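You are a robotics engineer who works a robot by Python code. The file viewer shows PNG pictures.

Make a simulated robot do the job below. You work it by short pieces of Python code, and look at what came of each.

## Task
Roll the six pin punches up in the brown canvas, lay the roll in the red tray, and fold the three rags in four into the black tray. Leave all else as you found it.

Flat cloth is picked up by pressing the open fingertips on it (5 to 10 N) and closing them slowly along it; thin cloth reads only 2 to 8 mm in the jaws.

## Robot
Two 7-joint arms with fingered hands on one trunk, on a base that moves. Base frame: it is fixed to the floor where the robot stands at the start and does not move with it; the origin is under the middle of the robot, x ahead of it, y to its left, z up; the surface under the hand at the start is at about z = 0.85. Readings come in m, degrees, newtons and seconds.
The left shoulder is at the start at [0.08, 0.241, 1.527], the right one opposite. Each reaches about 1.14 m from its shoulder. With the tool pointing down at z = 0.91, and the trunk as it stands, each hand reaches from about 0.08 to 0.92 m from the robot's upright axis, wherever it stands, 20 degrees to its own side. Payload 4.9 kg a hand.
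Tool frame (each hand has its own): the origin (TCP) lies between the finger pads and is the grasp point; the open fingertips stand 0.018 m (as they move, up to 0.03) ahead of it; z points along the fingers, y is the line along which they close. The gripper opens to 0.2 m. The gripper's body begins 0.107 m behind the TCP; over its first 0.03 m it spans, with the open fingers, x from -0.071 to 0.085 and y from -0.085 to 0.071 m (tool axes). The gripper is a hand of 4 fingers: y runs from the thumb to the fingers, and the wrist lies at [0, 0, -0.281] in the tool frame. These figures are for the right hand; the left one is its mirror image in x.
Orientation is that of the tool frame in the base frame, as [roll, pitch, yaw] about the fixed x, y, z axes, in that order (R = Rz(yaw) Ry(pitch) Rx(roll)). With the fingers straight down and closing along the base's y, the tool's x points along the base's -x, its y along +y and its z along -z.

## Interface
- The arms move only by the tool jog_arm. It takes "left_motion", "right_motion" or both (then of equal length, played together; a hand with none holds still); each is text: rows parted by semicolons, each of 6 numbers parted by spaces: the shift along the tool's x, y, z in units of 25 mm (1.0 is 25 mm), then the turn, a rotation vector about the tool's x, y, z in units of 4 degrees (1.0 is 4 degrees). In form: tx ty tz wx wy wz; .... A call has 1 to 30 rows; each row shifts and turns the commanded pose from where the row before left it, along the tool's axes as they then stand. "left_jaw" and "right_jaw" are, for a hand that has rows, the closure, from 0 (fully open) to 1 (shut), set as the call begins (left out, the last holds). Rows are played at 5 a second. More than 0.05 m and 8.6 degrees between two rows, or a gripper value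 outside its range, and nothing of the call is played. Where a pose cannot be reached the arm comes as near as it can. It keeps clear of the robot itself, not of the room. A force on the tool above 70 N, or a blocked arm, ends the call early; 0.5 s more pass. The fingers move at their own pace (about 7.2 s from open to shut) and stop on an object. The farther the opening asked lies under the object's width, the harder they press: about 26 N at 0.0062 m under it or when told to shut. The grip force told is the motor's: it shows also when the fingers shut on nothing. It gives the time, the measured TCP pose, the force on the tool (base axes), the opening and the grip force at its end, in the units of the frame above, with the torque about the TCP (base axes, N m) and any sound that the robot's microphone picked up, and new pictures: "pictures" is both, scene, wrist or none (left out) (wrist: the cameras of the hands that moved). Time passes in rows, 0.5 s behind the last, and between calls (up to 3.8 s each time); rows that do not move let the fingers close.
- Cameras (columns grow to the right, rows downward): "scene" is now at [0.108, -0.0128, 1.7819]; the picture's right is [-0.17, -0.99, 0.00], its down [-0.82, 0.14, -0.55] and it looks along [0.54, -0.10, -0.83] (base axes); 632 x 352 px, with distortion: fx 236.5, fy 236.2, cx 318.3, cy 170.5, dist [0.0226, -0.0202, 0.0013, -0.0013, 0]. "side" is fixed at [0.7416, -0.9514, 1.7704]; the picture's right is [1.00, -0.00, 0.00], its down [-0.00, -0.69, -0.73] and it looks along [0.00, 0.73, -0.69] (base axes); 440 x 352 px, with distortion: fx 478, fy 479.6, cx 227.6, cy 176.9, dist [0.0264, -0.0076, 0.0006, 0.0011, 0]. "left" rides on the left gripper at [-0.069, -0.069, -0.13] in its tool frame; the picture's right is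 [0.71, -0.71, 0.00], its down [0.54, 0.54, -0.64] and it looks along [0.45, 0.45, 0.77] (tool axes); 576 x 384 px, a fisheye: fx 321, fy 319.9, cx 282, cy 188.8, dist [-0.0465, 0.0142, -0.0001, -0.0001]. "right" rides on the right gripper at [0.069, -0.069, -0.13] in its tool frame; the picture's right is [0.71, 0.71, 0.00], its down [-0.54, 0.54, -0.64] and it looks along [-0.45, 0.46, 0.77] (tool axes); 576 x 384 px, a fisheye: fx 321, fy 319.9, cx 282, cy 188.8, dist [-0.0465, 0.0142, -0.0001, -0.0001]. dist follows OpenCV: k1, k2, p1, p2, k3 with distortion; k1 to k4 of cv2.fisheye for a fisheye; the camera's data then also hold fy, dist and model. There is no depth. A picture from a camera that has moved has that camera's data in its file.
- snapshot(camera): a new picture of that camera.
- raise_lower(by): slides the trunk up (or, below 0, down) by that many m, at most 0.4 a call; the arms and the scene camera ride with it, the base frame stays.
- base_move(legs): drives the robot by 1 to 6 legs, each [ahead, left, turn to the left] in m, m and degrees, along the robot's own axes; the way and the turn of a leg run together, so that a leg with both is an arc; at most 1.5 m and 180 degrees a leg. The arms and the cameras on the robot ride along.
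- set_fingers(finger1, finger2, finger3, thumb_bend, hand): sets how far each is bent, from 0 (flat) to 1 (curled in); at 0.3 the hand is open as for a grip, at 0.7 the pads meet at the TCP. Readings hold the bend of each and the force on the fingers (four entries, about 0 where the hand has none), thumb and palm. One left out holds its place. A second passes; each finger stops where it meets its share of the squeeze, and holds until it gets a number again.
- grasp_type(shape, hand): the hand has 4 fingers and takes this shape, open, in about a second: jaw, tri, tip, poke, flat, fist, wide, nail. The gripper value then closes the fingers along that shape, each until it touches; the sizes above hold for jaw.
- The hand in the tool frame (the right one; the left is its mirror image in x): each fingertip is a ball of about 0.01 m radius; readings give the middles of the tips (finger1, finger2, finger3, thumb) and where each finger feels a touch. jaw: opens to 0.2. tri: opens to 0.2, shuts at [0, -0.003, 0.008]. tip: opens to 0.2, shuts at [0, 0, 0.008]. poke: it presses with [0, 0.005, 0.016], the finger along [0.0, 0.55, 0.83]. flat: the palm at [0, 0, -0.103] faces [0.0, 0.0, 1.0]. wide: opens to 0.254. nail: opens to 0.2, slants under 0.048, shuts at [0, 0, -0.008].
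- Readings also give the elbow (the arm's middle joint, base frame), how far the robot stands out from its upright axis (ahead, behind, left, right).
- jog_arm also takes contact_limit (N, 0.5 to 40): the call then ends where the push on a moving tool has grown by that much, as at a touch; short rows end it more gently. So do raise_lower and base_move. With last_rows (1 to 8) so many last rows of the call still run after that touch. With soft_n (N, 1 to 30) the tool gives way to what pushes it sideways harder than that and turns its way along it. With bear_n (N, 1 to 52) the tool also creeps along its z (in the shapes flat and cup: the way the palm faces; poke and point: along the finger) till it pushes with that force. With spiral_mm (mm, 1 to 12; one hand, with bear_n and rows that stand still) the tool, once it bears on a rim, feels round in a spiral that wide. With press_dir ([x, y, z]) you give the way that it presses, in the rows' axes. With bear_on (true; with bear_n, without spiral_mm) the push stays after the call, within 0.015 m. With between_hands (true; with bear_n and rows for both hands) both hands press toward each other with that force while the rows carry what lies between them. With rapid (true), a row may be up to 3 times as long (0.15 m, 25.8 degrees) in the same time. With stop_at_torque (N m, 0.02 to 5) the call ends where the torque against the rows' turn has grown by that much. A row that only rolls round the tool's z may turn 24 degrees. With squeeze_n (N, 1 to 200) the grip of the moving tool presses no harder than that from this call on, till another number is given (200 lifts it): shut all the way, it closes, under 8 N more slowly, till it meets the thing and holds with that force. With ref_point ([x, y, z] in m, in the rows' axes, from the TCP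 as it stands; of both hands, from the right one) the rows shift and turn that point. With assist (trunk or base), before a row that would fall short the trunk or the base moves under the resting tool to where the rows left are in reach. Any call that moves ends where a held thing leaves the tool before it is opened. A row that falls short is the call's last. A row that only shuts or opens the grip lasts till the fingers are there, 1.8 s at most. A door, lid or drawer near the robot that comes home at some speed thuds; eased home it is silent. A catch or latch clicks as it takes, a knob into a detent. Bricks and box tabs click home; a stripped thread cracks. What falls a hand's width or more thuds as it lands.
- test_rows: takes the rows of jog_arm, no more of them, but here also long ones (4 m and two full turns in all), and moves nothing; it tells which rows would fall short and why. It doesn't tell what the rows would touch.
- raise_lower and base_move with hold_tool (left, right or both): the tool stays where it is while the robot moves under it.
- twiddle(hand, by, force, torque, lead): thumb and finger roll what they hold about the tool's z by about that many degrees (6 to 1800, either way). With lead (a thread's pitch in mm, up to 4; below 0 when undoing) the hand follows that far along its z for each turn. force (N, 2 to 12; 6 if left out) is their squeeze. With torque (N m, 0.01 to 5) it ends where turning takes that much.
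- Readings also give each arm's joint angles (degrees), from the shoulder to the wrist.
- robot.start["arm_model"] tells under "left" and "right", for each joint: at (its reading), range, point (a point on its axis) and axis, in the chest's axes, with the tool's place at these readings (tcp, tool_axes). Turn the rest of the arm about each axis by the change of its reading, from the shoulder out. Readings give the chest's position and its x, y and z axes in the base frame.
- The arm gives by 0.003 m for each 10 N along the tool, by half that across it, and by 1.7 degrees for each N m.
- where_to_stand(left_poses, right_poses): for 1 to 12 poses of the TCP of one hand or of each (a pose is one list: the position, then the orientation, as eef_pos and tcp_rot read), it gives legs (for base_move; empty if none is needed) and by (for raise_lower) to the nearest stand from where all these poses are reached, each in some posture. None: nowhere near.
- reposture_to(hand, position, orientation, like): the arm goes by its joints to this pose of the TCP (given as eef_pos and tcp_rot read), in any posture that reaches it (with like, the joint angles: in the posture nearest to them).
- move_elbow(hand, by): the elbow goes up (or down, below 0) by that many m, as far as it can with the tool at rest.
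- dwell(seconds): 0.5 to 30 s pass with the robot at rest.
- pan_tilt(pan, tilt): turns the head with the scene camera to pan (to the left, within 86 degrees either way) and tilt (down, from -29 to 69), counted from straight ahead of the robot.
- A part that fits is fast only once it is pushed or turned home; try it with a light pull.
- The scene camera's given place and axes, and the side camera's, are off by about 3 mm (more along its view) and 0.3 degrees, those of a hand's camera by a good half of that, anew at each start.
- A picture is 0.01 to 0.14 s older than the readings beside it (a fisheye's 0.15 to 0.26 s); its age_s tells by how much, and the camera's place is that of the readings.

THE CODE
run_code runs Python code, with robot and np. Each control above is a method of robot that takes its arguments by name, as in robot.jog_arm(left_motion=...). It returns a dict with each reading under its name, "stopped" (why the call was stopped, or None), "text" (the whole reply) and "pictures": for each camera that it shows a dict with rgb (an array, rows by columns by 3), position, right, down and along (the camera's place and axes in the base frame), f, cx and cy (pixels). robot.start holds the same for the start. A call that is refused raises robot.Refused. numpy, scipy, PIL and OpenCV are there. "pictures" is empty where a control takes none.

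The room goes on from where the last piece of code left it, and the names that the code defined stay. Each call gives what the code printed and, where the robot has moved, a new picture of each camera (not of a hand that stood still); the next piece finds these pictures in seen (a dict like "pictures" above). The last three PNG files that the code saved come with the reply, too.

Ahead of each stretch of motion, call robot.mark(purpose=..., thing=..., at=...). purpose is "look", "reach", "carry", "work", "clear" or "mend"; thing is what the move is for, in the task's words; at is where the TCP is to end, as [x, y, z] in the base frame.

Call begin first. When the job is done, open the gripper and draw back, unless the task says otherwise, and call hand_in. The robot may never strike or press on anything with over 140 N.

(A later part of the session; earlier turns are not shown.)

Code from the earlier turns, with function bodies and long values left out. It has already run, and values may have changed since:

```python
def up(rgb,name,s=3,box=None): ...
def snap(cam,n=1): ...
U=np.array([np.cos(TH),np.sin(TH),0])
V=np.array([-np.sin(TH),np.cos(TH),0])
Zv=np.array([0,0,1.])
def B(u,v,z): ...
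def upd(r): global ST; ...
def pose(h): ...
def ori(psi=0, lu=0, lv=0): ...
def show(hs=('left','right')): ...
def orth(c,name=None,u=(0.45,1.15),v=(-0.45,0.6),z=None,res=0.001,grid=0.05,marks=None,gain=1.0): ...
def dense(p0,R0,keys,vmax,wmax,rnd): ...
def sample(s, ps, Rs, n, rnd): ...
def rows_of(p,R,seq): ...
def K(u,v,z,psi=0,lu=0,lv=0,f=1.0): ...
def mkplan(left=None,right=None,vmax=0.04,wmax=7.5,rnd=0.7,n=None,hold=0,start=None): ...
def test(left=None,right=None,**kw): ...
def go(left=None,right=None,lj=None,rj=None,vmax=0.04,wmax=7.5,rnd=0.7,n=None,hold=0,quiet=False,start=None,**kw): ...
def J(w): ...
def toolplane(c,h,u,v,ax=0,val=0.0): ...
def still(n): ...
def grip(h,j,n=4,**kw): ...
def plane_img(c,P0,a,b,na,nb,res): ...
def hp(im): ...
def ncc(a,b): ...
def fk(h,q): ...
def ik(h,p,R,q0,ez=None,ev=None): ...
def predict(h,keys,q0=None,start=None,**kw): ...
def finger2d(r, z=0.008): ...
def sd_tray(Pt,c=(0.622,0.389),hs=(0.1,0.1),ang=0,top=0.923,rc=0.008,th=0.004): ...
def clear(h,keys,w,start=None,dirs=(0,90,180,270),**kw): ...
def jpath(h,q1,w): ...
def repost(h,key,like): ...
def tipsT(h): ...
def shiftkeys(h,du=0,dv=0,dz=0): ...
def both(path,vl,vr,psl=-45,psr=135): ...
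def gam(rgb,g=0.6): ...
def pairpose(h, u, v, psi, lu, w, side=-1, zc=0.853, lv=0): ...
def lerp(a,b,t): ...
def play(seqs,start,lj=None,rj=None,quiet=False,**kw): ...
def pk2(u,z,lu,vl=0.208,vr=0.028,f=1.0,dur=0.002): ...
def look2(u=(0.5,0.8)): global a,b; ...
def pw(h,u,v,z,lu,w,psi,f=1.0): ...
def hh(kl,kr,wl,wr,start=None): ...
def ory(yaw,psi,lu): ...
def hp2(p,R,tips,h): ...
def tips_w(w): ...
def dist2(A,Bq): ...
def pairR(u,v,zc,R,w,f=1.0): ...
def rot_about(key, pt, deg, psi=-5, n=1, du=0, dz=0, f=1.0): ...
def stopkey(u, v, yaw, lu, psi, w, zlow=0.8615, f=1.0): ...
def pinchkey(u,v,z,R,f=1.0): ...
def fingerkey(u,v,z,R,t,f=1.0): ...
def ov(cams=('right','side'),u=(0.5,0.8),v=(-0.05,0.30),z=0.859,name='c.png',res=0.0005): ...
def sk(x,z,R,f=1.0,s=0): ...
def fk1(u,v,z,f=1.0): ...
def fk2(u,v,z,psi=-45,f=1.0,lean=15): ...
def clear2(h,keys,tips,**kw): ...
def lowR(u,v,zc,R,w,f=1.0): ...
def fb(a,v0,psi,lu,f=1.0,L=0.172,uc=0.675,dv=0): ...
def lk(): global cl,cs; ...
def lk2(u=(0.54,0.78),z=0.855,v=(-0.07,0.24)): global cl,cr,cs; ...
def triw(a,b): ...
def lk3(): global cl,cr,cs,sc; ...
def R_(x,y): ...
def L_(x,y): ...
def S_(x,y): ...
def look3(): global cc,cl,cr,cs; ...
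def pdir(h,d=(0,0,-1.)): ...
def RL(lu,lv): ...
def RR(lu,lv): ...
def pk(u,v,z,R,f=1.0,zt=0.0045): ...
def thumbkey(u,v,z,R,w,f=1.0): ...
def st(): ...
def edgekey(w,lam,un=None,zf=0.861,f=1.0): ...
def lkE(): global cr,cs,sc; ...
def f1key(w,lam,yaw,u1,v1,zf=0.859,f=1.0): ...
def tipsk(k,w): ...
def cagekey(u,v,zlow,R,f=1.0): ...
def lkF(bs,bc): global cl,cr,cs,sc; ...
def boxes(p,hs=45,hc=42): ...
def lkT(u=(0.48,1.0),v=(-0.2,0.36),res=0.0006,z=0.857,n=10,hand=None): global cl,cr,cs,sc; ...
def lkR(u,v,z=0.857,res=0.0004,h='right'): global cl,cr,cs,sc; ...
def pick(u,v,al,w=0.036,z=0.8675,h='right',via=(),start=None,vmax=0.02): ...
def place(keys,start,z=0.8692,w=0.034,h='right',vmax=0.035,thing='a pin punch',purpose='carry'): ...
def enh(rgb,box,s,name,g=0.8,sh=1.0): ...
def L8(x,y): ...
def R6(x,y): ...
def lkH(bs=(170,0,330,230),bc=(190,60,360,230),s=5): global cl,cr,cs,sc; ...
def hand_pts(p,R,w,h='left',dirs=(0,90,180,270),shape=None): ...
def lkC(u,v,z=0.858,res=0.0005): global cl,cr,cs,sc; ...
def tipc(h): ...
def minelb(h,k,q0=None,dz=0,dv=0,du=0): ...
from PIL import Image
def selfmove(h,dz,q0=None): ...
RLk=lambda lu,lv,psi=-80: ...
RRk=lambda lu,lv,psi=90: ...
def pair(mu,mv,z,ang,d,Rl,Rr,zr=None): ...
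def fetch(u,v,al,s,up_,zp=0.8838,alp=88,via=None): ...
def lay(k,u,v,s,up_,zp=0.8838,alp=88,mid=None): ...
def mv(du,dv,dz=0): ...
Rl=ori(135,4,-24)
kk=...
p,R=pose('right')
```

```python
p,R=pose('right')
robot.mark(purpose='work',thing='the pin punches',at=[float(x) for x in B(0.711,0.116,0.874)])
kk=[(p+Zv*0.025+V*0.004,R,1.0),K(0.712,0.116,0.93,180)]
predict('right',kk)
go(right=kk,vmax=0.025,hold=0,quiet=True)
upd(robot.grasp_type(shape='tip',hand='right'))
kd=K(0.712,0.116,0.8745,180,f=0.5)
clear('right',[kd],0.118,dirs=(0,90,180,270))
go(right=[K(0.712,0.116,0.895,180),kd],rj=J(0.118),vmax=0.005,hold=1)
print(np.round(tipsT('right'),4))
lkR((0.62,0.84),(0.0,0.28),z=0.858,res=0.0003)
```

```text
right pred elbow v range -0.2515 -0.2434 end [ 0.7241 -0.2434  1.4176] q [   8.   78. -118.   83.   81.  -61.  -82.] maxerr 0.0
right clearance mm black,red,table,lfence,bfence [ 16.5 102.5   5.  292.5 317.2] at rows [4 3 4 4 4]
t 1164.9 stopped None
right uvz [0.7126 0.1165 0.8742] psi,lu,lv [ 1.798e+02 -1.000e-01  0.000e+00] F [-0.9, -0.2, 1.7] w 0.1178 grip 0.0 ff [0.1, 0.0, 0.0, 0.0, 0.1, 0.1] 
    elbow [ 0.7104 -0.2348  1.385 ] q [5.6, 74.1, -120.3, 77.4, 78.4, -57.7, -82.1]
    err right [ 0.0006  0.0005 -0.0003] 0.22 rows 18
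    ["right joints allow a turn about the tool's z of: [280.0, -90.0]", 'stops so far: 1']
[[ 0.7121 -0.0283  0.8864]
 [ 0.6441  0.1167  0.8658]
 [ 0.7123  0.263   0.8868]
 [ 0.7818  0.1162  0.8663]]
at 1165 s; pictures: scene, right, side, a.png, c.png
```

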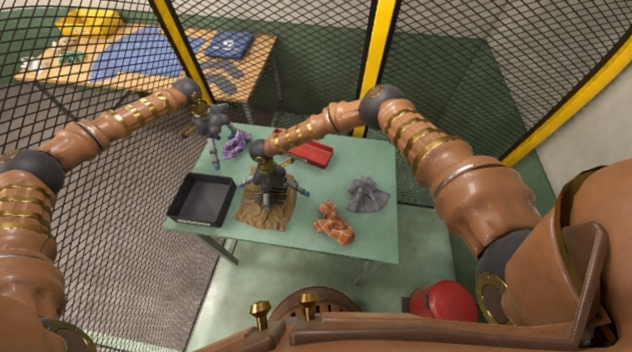

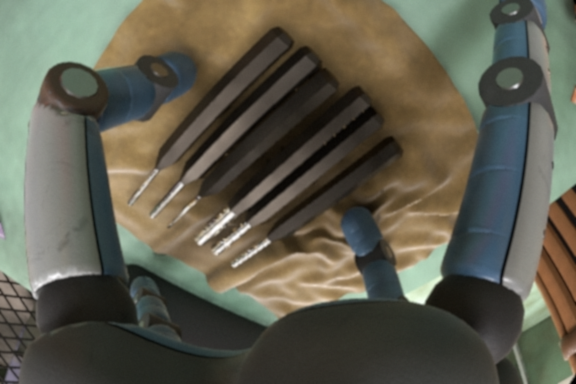

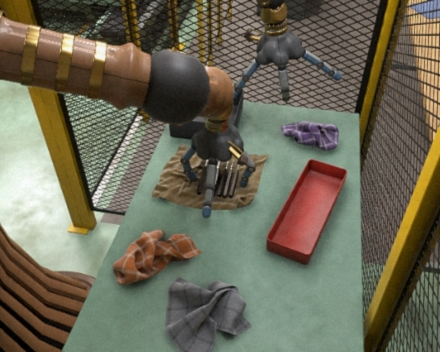

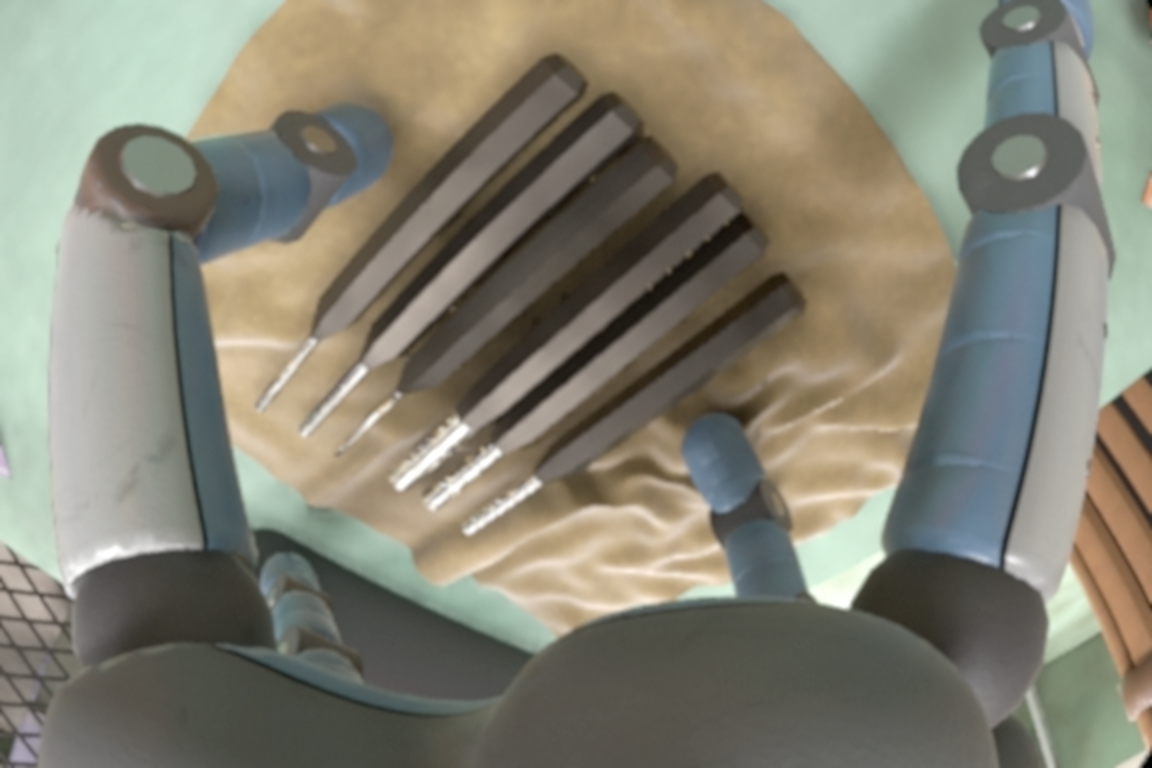

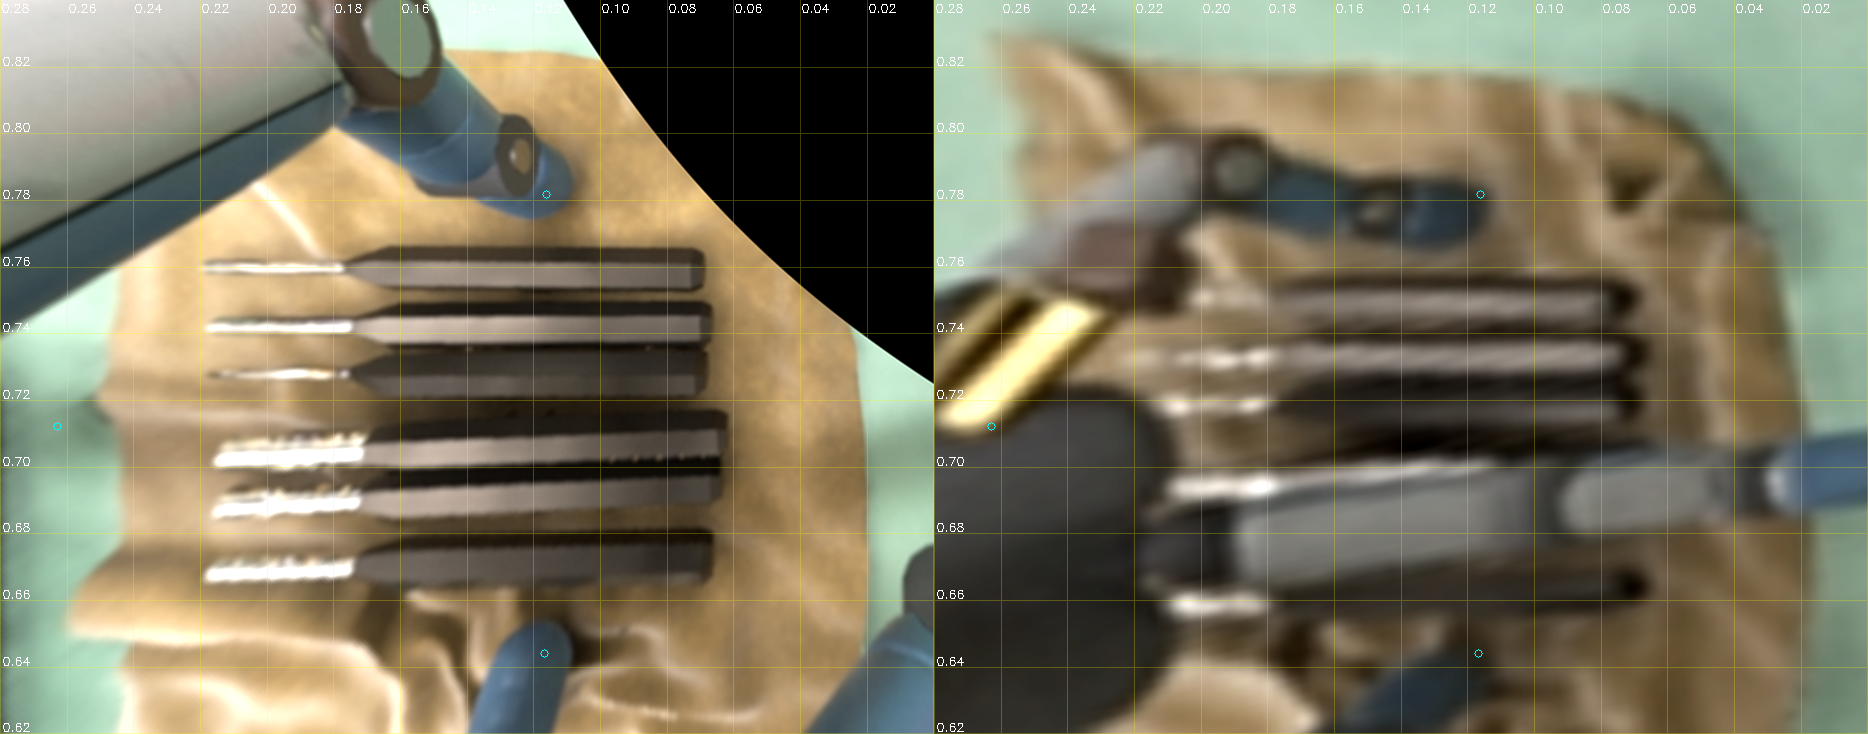

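```python
kk=[K(0.708,0.116,0.8805,180,5,0),K(0.682,0.116,0.8805,180,5,0)]
clear('right',kk,0.118)
go(right=kk,vmax=0.004,wmax=2,hold=2)
print(np.round(tipsT('right'),4))
lkR((0.62,0.84),(0.0,0.28),z=0.858,res=0.0003)
```

```text
right clearance mm black,red,table,lfence,bfence [ 16.2 103.5   4.9 292.2 318.2] at rows [0 0 0 0 0]
t 1167.6 stopped None
right uvz [0.6822 0.1156 0.8811] psi,lu,lv [-179.7    4.8   -0.2] F [3.8, -0.5, 0.3] w 0.1175 grip 0.2 ff [0.1, 0.1, 0.0, 0.0, 1.6, 0.0] 
    elbow [ 0.7117 -0.2416  1.383 ] q [6.6, 73.4, -118.9, 79.1, 82.3, -58.5, -84.6]
    err right [ 0.0002 -0.0004  0.0006] 0.41 rows 13
    ["right joints allow a turn about the tool's z of: [280.0, -80.0]", 'stops so far: 1']
[[ 0.6841 -0.0292  0.8927]
 [ 0.6133  0.1153  0.8786]
 [ 0.6818  0.2621  0.8942]
 [ 0.7505  0.1161  0.8673]]
at 1168 s; pictures: scene, right, side, a.png, c.png
```

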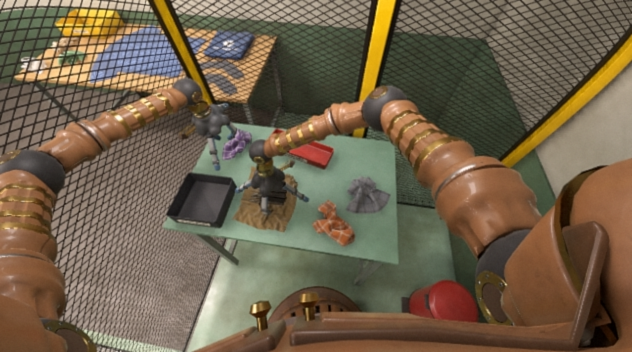

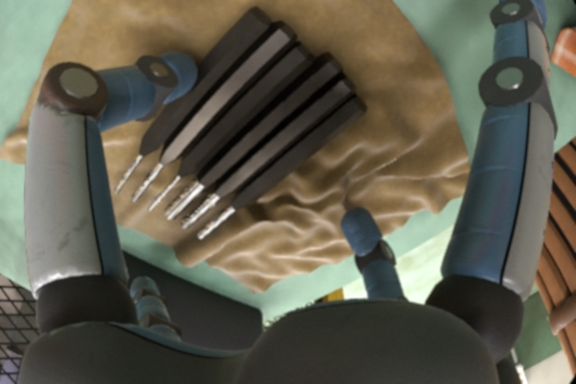

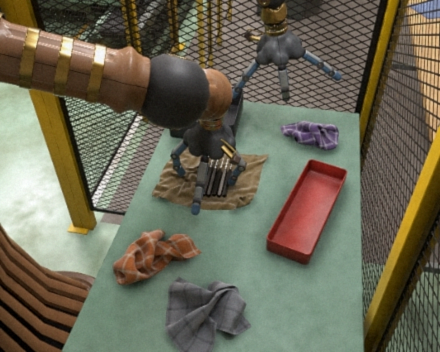

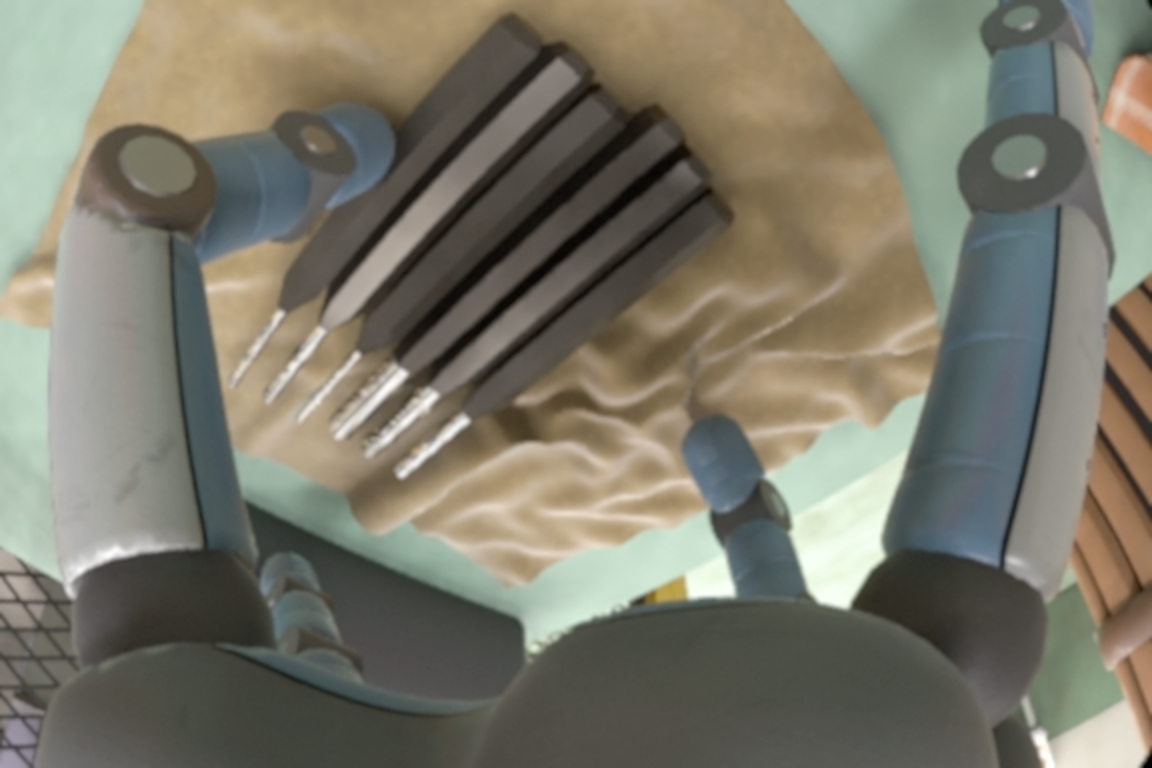

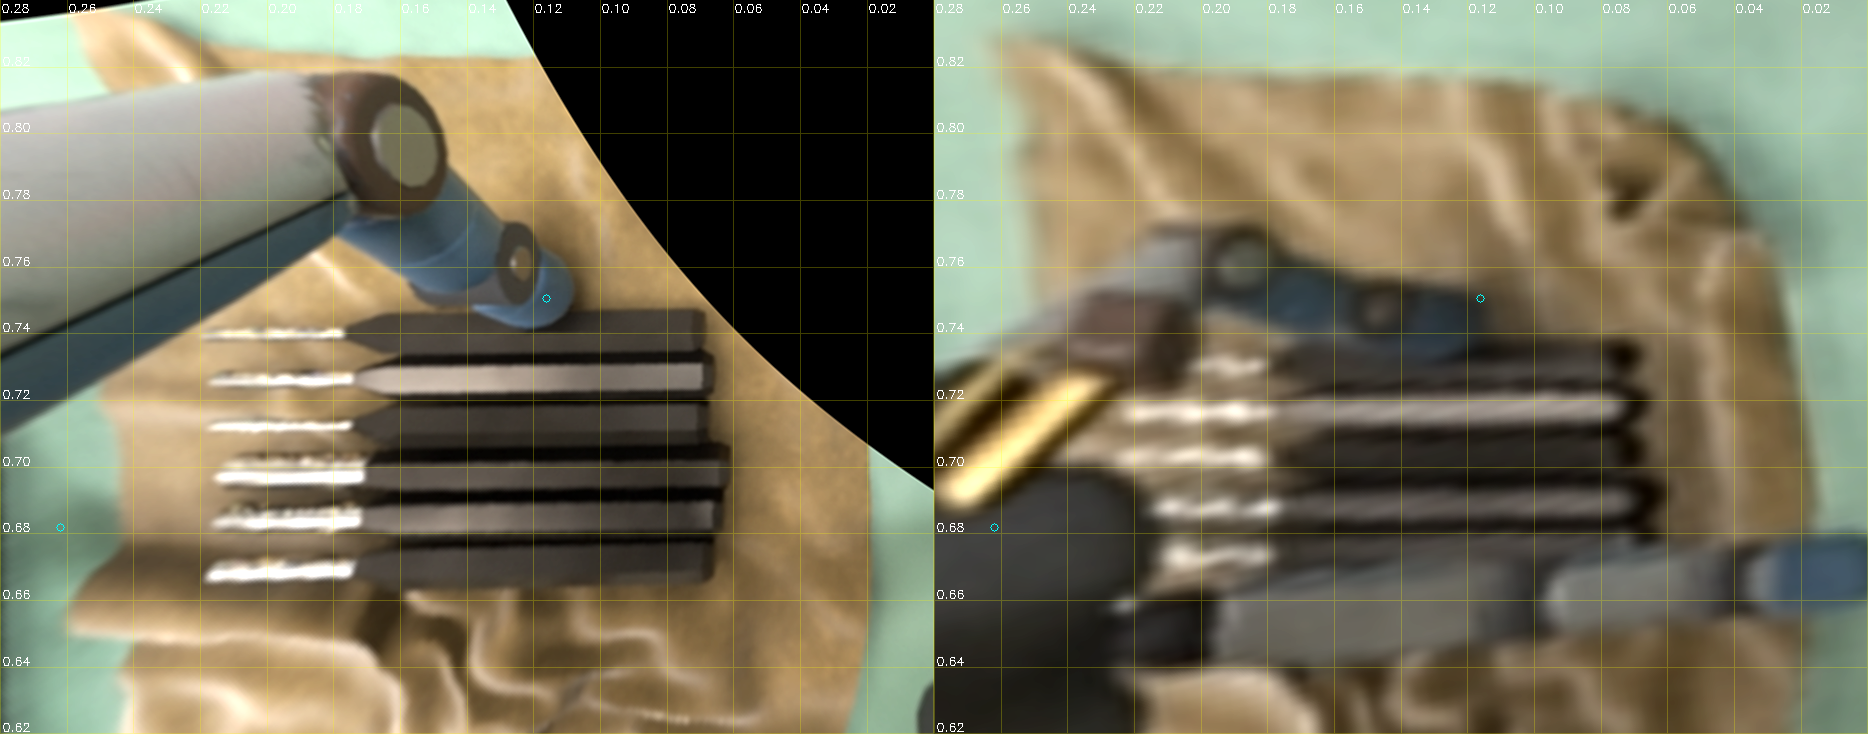

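```python
p,R=pose('right')
kr=[(p+Zv*0.035+U*0.006,R,1.0),K(0.795,0.04,0.945,155,0,-5)]
kl=[K(0.828,0.258,0.945,-88,0,5)]
hh(kl,kr,0.034,0.08);clear('right',kr,0.1);clear('left',kl,0.034);predict('left',kl)
robot.mark(purpose='reach',thing='the brown canvas',at=[float(x) for x in B(0.795,0.05,0.868)])
go(kl,kr,lj=J(0.034),rj=J(0.036),vmax=0.012,hold=3)
cr=snap('right',8);cl=snap('left',8);cs=snap('side',10)
up(np.hstack([gam(cl['rgb'],0.75),gam(cr['rgb'],0.75)]),'a.png',1.6)
Image.fromarray(np.hstack([orth(cl,None,u=(0.74,0.88),v=(0.16,0.30),z=0.856,res=0.00025,gain=1.3,grid=0.02),orth(cr,None,u=(0.74,0.88),v=(-0.01,0.13),z=0.858,res=0.00025,gain=1.3,grid=0.02),orth(cs,None,u=(0.74,0.88),v=(-0.01,0.13),z=0.858,res=0.00025,gain=1.3,grid=0.02)])).save('c.png')
```

```text
hand-hand mm [88. 65. 57. 64. 21. 12. 20.]
right clearance mm black,red,table,lfence,bfence [ 17.4  47.5  17.7 293.4 246.8] at rows [0 6 0 0 6]
left clearance mm black,red,table,lfence,bfence [ 38.2  69.8  73.2 145.5 123.4] at rows [3 4 4 0 0]
left pred elbow v range 0.3918 0.4394 end [0.4499 0.3918 1.3562] q [  32.   68. -100.   68.   78.  -71.  -68.] maxerr 0.0
t 1171.5 stopped None
left uvz [0.8282 0.2578 0.9456] psi,lu,lv [-88.2  -0.2   4.9] F [0.9, -1.3, -0.4] w 0.0337 grip 0.0 ff [0.1, 0.0, 0.0, 0.0, 0.1, 0.0] 
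    elbow [0.4446 0.3949 1.358 ] q [33.4, 68.4, -100.2, 69.9, 76.9, -71.5, -66.6]
right uvz [0.7947 0.0396 0.9438] psi,lu,lv [155.2   0.3  -5. ] F [-0.3, 0.4, -0.5] w 0.037 grip 0.1 ff [0.0, 0.0, 0.0, 0.0, 0.0, 0.0] 
    elbow [ 0.7412 -0.3481  1.426 ] q [21.2, 79.2, -117.7, 86.7, 79.6, -57.1, -66.5]
    err left [ 0.0002 -0.0002  0.0006] 0.28 rows 19
    err right [-0.0003 -0.0004 -0.0012] 0.37 rows 19
    ["left joints allow a turn about the tool's z of: [100.0, -250.0]", "right joints allow a turn about the tool's z of: [270.0, -100.0]", 'stops so far: 1']
at 1172 s; pictures: scene, right, left, side, a.png, c.png
```

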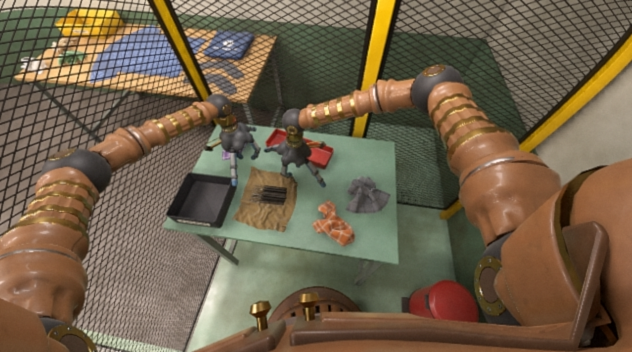

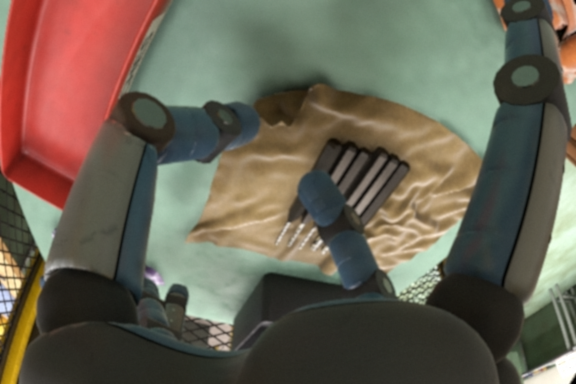

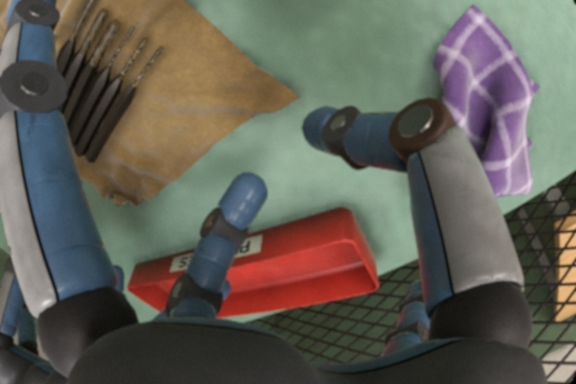

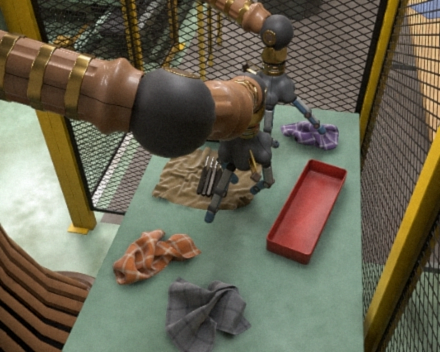

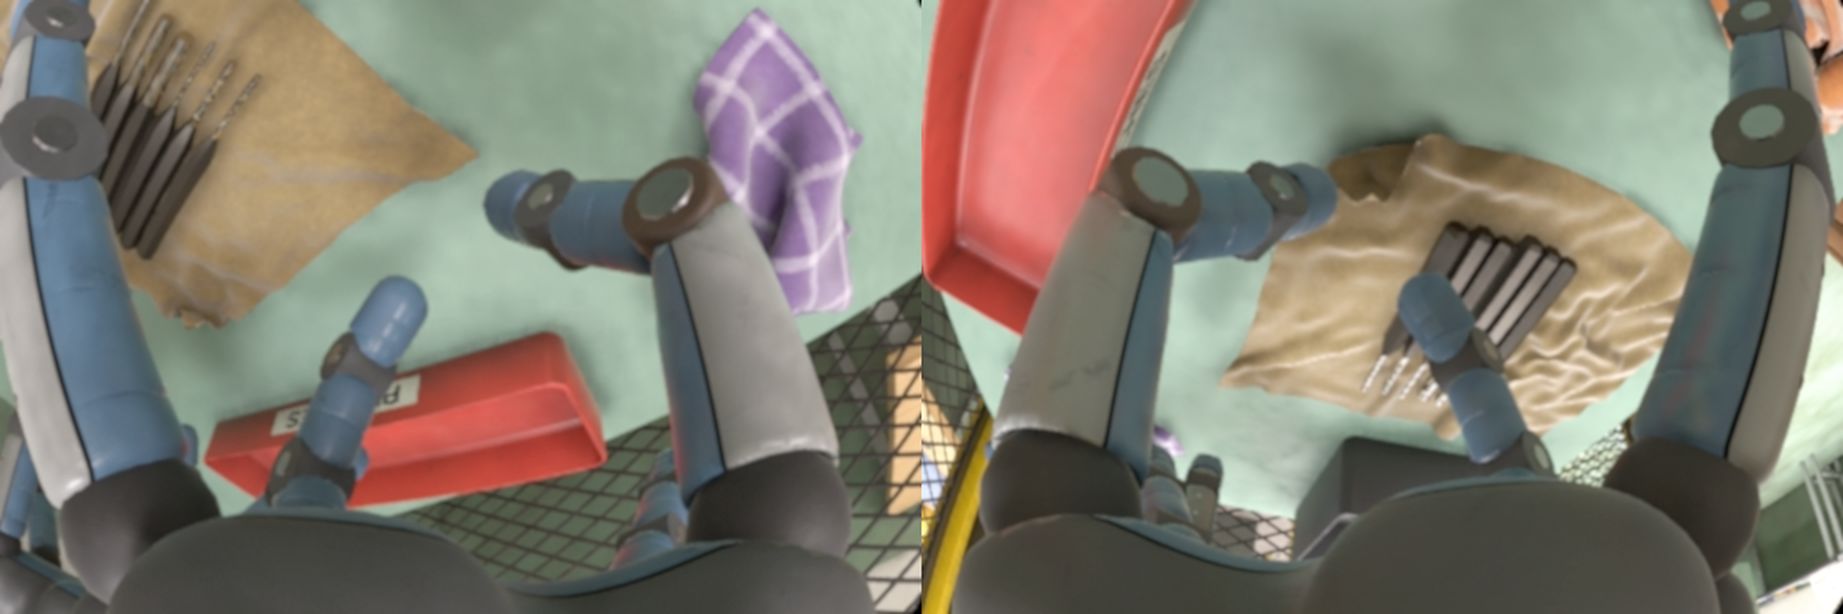

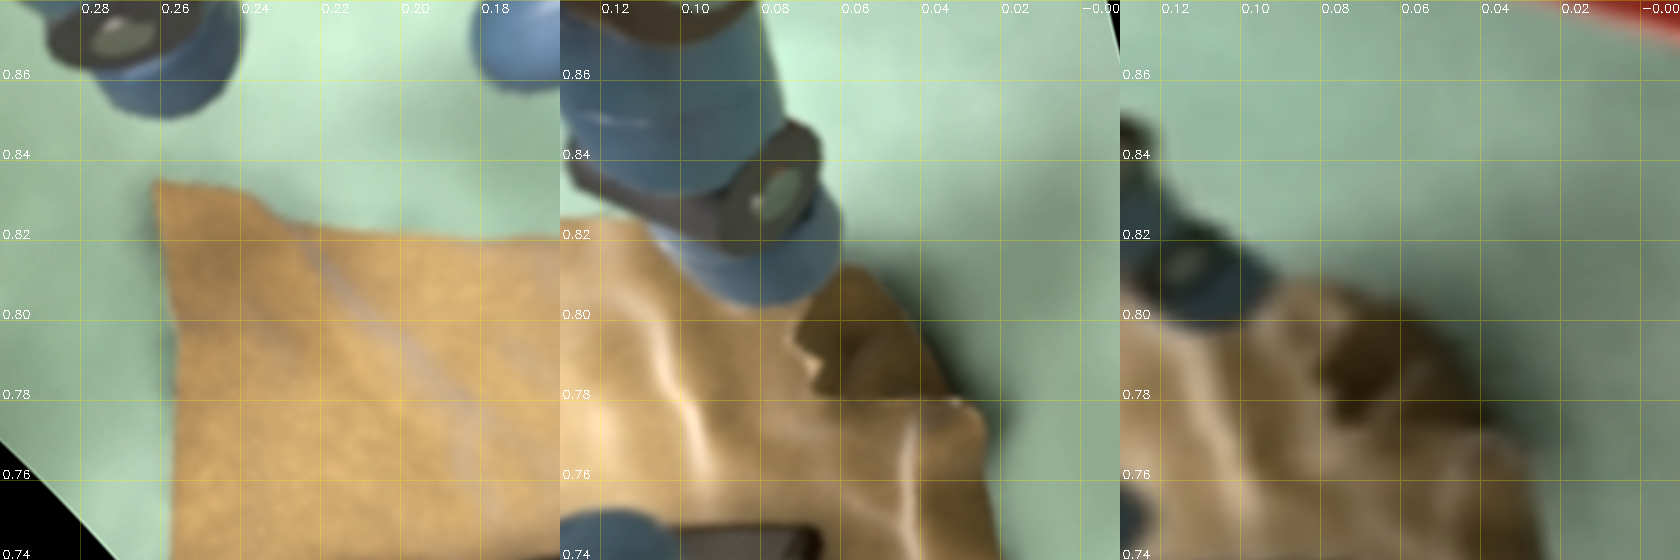

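```python
kl0=pinchkey(0.821,0.245,0.8603,ori(-88,0,3),0.5)
kr0=pinchkey(0.7965,0.045,0.8635,ori(138,0,0),0.5)
kr=[pinchkey(0.7965,0.045,0.90,ori(138,0,0)),kr0];kl=[pinchkey(0.821,0.245,0.90,ori(-88,0,3)),kl0]
hh(kl,kr,0.034,0.04);clear('right',kr,0.04);clear('left',kl,0.034)
go(kl,kr,rj=J(0.04),vmax=0.015,hold=1)
print(np.round(tipsT('left'),4));print(np.round(tipsT('right'),4))
cr=snap('right',4);cl=snap('left',4)
up(np.hstack([gam(cl['rgb'],0.75),gam(cr['rgb'],0.75)]),'a.png',1.6)
```

```text
hand-hand mm [23. 30. 40. 45. 46. 46.]
right clearance mm black,red,table,lfence,bfence [181.2  24.3   2.  385.7 225.3] at rows [0 5 5 0 5]
left clearance mm black,red,table,lfence,bfence [ 32.2  21.4  -2.6 212.2 147.6] at rows [4 4 4 0 0]
t 1173.8 stopped None
left uvz [0.8208 0.2465 0.8701] psi,lu,lv [-88.1  -0.1   2.9] F [-0.8, -0.8, 5.2] w 0.034 grip 0.1 ff [0.0, 0.0, 0.1, 0.0, 5.2, 0.0] 
    elbow [0.4511 0.3645 1.323 ] q [29.8, 63.8, -102.8, 63.2, 73.4, -66.5, -66.9]
right uvz [0.796  0.0448 0.8727] psi,lu,lv [ 1.381e+02  0.000e+00 -1.000e-01] F [0.4, 2.5, -0.9] w 0.0403 grip 0.1 ff [0.0, 0.0, 0.0, 0.1, 0.0, 0.0] 
    elbow [ 0.7228 -0.3026  1.378 ] q [15.1, 72.8, -118.7, 75.0, 78.5, -58.4, -52.4]
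    err left [-0.0002  0.0011  0.0018] 0.17 rows 11
    err right [-0.0005 -0.0002  0.0012] 0.17 rows 11
    ["left joints allow a turn about the tool's z of: [100.0, -250.0]", "right joints allow a turn about the tool's z of: [250.0, -120.0]", 'stops so far: 1']
[[0.6761 0.242  0.8829]
 [0.8216 0.2193 0.8635]
 [0.9661 0.2521 0.8832]
 [0.8206 0.2724 0.8601]]
[[ 0.6986 -0.0639  0.8851]
 [ 0.7739  0.0642  0.8656]
 [ 0.8933  0.1542  0.8856]
 [ 0.8192  0.0251  0.8648]]
at 1174 s; pictures: scene, right, left, side, a.png
```

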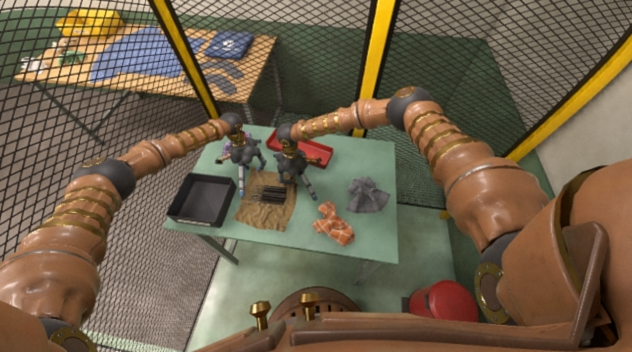

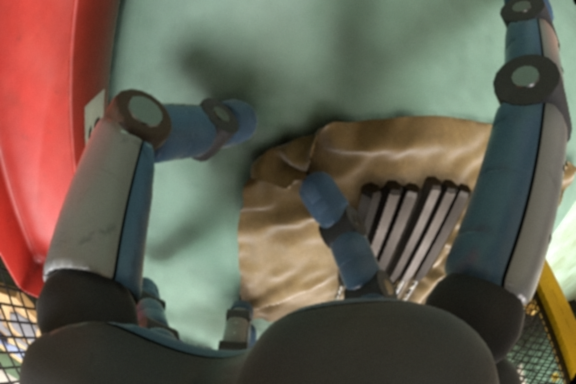

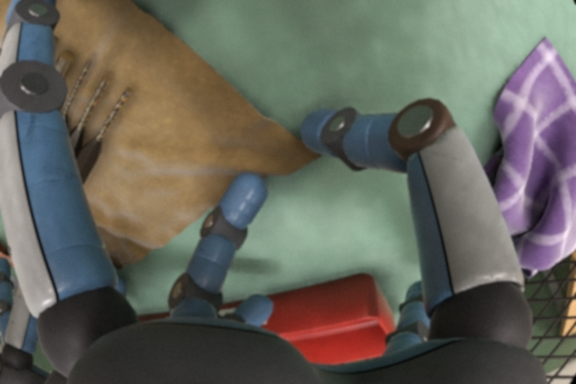

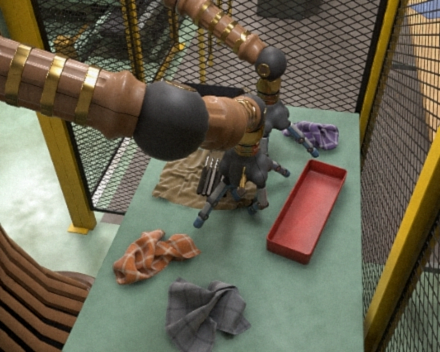

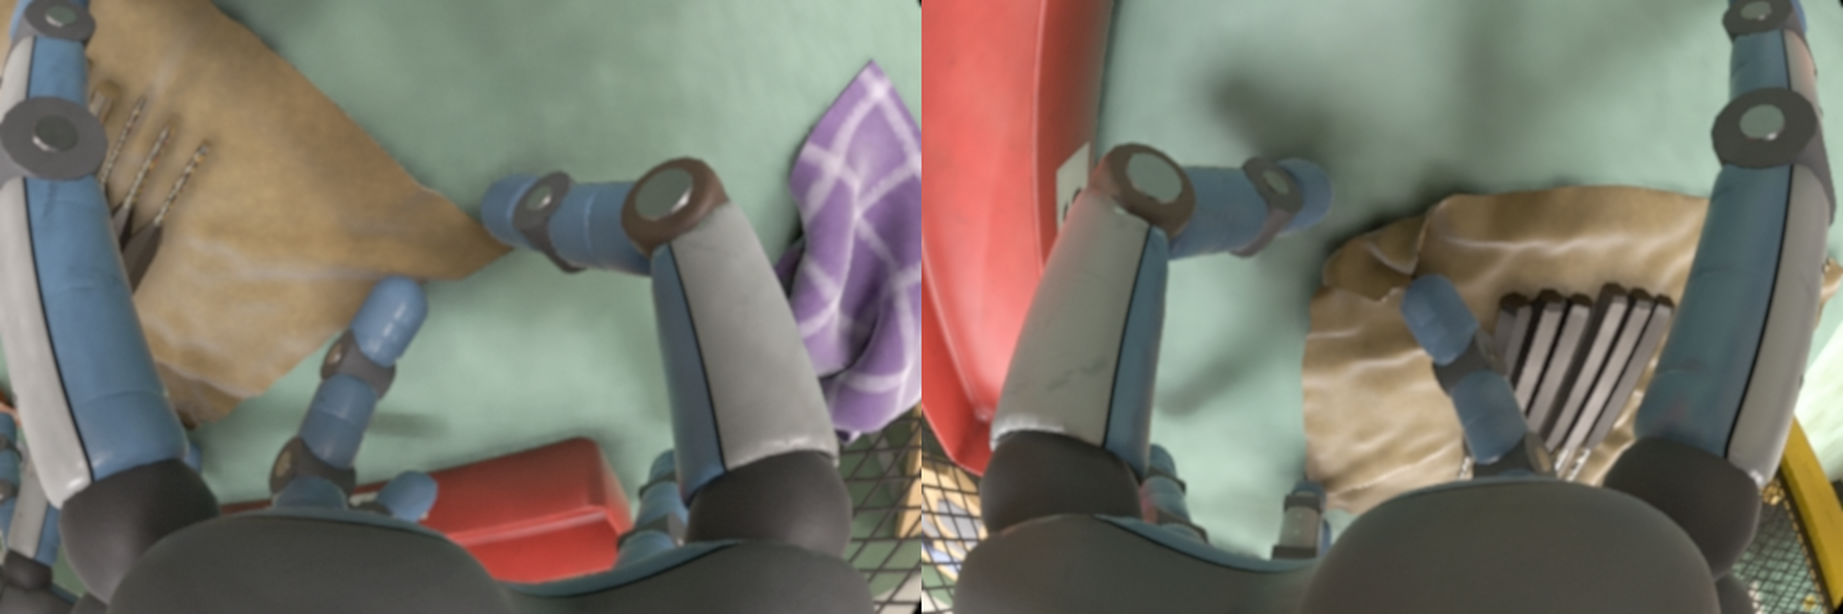

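```python
kl1=pinchkey(0.8155,0.244,0.8606,ori(-88,0,-1))
go([pinchkey(0.819,0.245,0.865,ori(-88,0,1)),kl1],start={'left':kl0[:2]},vmax=0.005,quiet=True)
grip('left',1.0,7,bear_n=6,press_dir=pdir('left'))
grip('right',1.0,8)
cr=snap('right',4);cl=snap('left',4)
up(np.hstack([gam(cl['rgb'],0.75),gam(cr['rgb'],0.75)]),'a.png',1.6)
```

```text
t 1178.3 stopped None
left uvz [0.8156 0.2432 0.8717] psi,lu,lv [-88.    0.   -0.5] F [0.0, -3.4, 5.4] w 0.0 grip 26.2 ff [0.0, 0.1, 0.0, 0.1, 0.0, 0.0] 
    elbow [0.4532 0.3639 1.327 ] q [29.5, 64.4, -104.4, 65.8, 70.2, -67.6, -62.4]
   tips [[-0.1159, 0.0, 0.0056], [-0.0006, 0.0061, 0.0105], [0.116, -0.0004, 0.0061], [-0.0002, -0.0055, 0.0104]]
t 1181.9 stopped None
right uvz [0.7971 0.0449 0.873 ] psi,lu,lv [ 1.38e+02 -1.00e-01 -2.00e-01] F [0.9, 0.1, 3.9] w 0.0 grip 26.3 ff [0.0, 0.0, 0.0, 0.1, 0.0, 0.0] 
    elbow [ 0.7234 -0.3005  1.382 ] q [14.7, 73.3, -119.4, 74.8, 79.3, -57.7, -52.4]
   tips [[0.1156, -0.0005, 0.0064], [0.0001, 0.0108, 0.011], [-0.1153, 0.0, 0.0052], [0.0007, -0.0012, 0.0087]]
at 1182 s; pictures: scene, right, left, side, a.png
```

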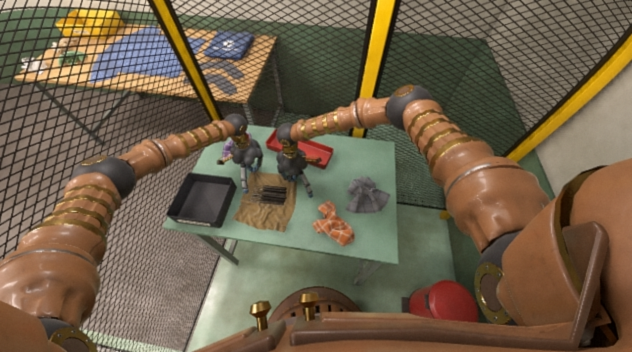

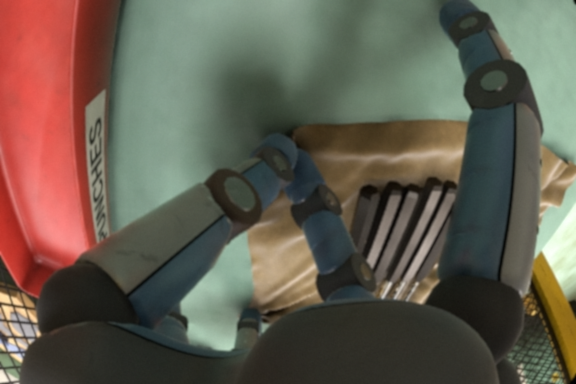

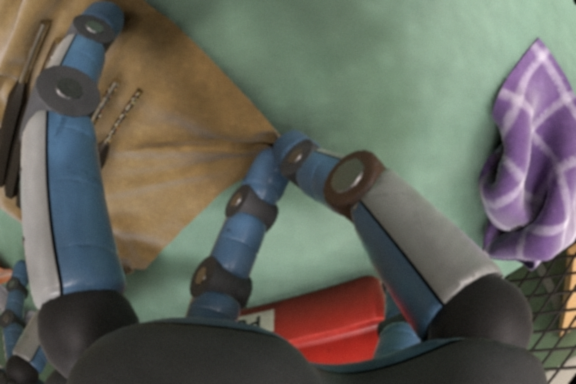

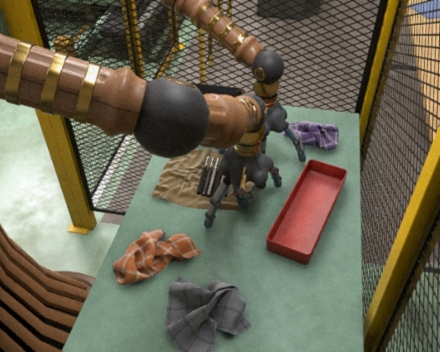

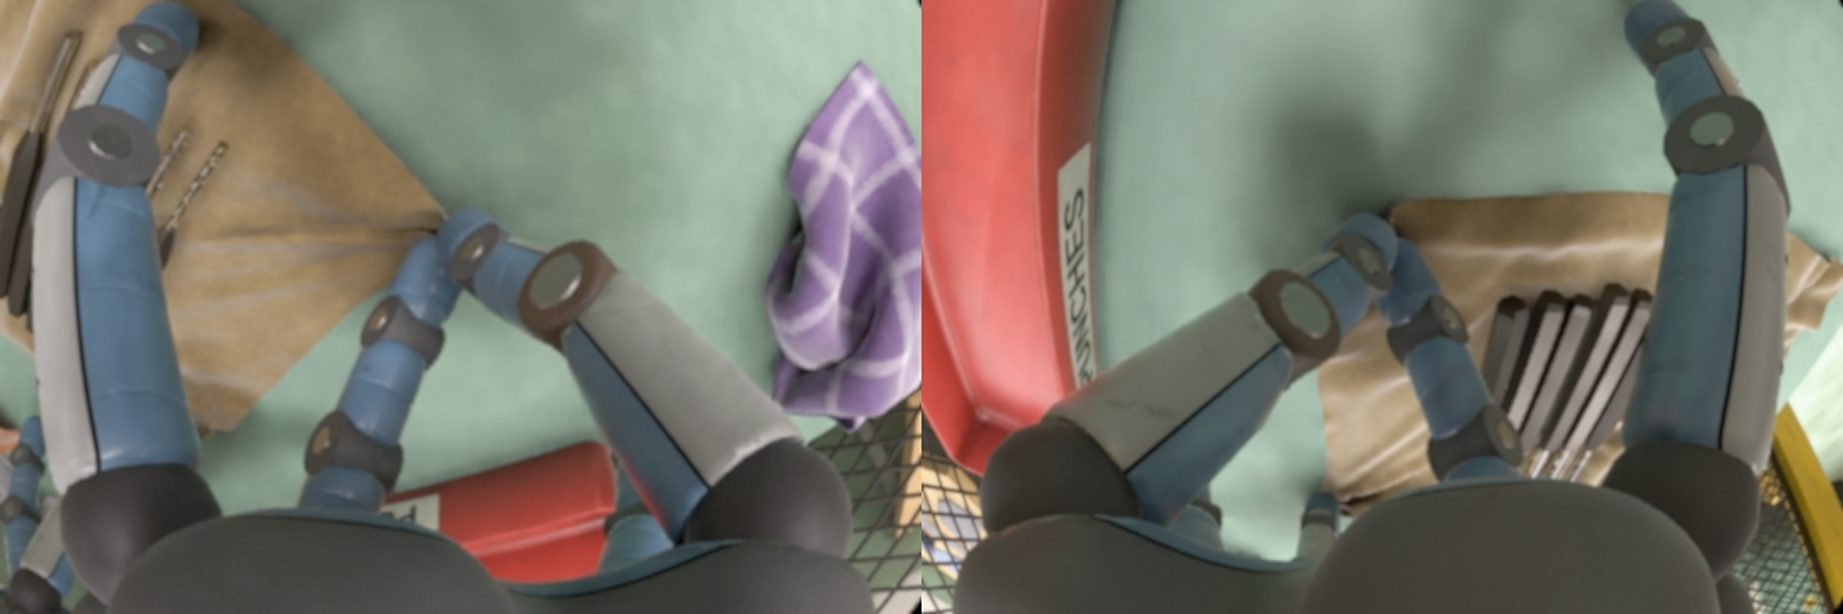

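```python
ths=[35,70,105,140,163]
kl=[];kr=[]
for i,t in enumerate(ths):
    a=np.radians(t);f=(i+1)/len(ths)
    kl.append(pinchkey(0.746+0.069*np.cos(a),0.243-0.002*f,0.862+0.066*np.sin(a),ori(-88,0,-17*min(1,f*1.3))))
    kr.append(pinchkey(0.746+0.051*np.cos(a),0.047-0.005*f,0.864+0.052*np.sin(a),ori(138-45*min(1,f*1.25),0,-20*f)))
hh(kl,kr,0,0);clear('left',kl,0.0);clear('left',kl,0.026);clear('right',kr,0.0);predict('left',kl)
```

```text
hand-hand mm [59. 67. 60. 54. 50. 49. 47. 49. 52.]
left clearance mm black,red,table,lfence,bfence [  6.4  17.7  13.7 238.  163.1] at rows [6 0 0 0 0]
left clearance mm black,red,table,lfence,bfence [ -4.4  17.7  13.1 238.  163.1] at rows [6 0 6 0 0]
right clearance mm black,red,table,lfence,bfence [192.4  18.8   8.8 405.6 217.9] at rows [2 1 0 0 2]
left pred elbow v range 0.3675 0.4154 end [0.4131 0.4148 1.3424] q [  38.   68. -118.   94.   52.  -79.  -35.] maxerr 0.0
at 1182 s; pictures: none, as the robot has not moved
```

```python
kl=[];kr=[]
for i,t in enumerate(ths):
    a=np.radians(t);f=(i+1)/len(ths)
    kl.append(pinchkey(0.746+0.069*np.cos(a),0.243-0.003*f,0.862+0.066*np.sin(a),ori(-88,0,-22*min(1,f*1.3))))
    kr.append(pinchkey(0.746+0.051*np.cos(a),0.047-0.005*f,0.864+0.052*np.sin(a),ori(138-45*min(1,f*1.25),0,-23*f)))
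hh(kl,kr,0,0);clear('left',kl,0.0);clear('left',kl,0.022);clear('right',kr,0.0)
robot.mark(purpose='work',thing='the brown canvas',at=[float(x) for x in kl[-1][0]])
go(kl,kr,vmax=0.012,wmax=4,hold=2)
lkT(u=(0.52,0.86),v=(-0.04,0.30),res=0.0004,z=0.865)
```

```text
hand-hand mm [59. 65. 58. 51. 47. 41. 38. 40. 42.]
left clearance mm black,red,table,lfence,bfence [ 12.3  17.4  13.6 239.2 163.1] at rows [6 0 0 0 0]
left clearance mm black,red,table,lfence,bfence [  3.2  17.4  11.9 239.2 163.1] at rows [6 0 6 0 0]
right clearance mm black,red,table,lfence,bfence [193.3  19.2   8.6 405.7 218. ] at rows [2 1 0 0 2]
t 1186.9 stopped None
left uvz [0.6803 0.238  0.8853] psi,lu,lv [-87.9   0.2 -22.4] F [-0.6, -1.4, -1.3] w 0.0 grip 2.9 ff [0.1, 0.0, 0.0, 0.0, 0.1, 0.1] 
    elbow [0.4305 0.3994 1.344 ] q [34.7, 68.2, -119.9, 94.2, 50.0, -82.9, -30.5]
right uvz [0.6968 0.0394 0.8849] psi,lu,lv [ 92.9  -0.3 -22.4] F [0.4, -0.1, -0.1] w 0.0 grip 3.2 ff [0.1, 0.0, 0.0, 0.0, 0.0, 0.0] 
    elbow [ 0.6912 -0.4476  1.318 ] q [35.9, 64.5, -119.6, 100.1, 53.8, -46.3, 4.4]
    err left [ 0.0003  0.001  -0.0034] 0.46 rows 20
    err right [-0.0004  0.0005 -0.0017] 0.64 rows 20
    ["left joints allow a turn about the tool's z of: [150.0, -260.0]", "right joints allow a turn about the tool's z of: [220.0, -220.0]", 'stops so far: 1']
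at 1187 s; pictures: scene, right, left, side, c.png, a.png
```

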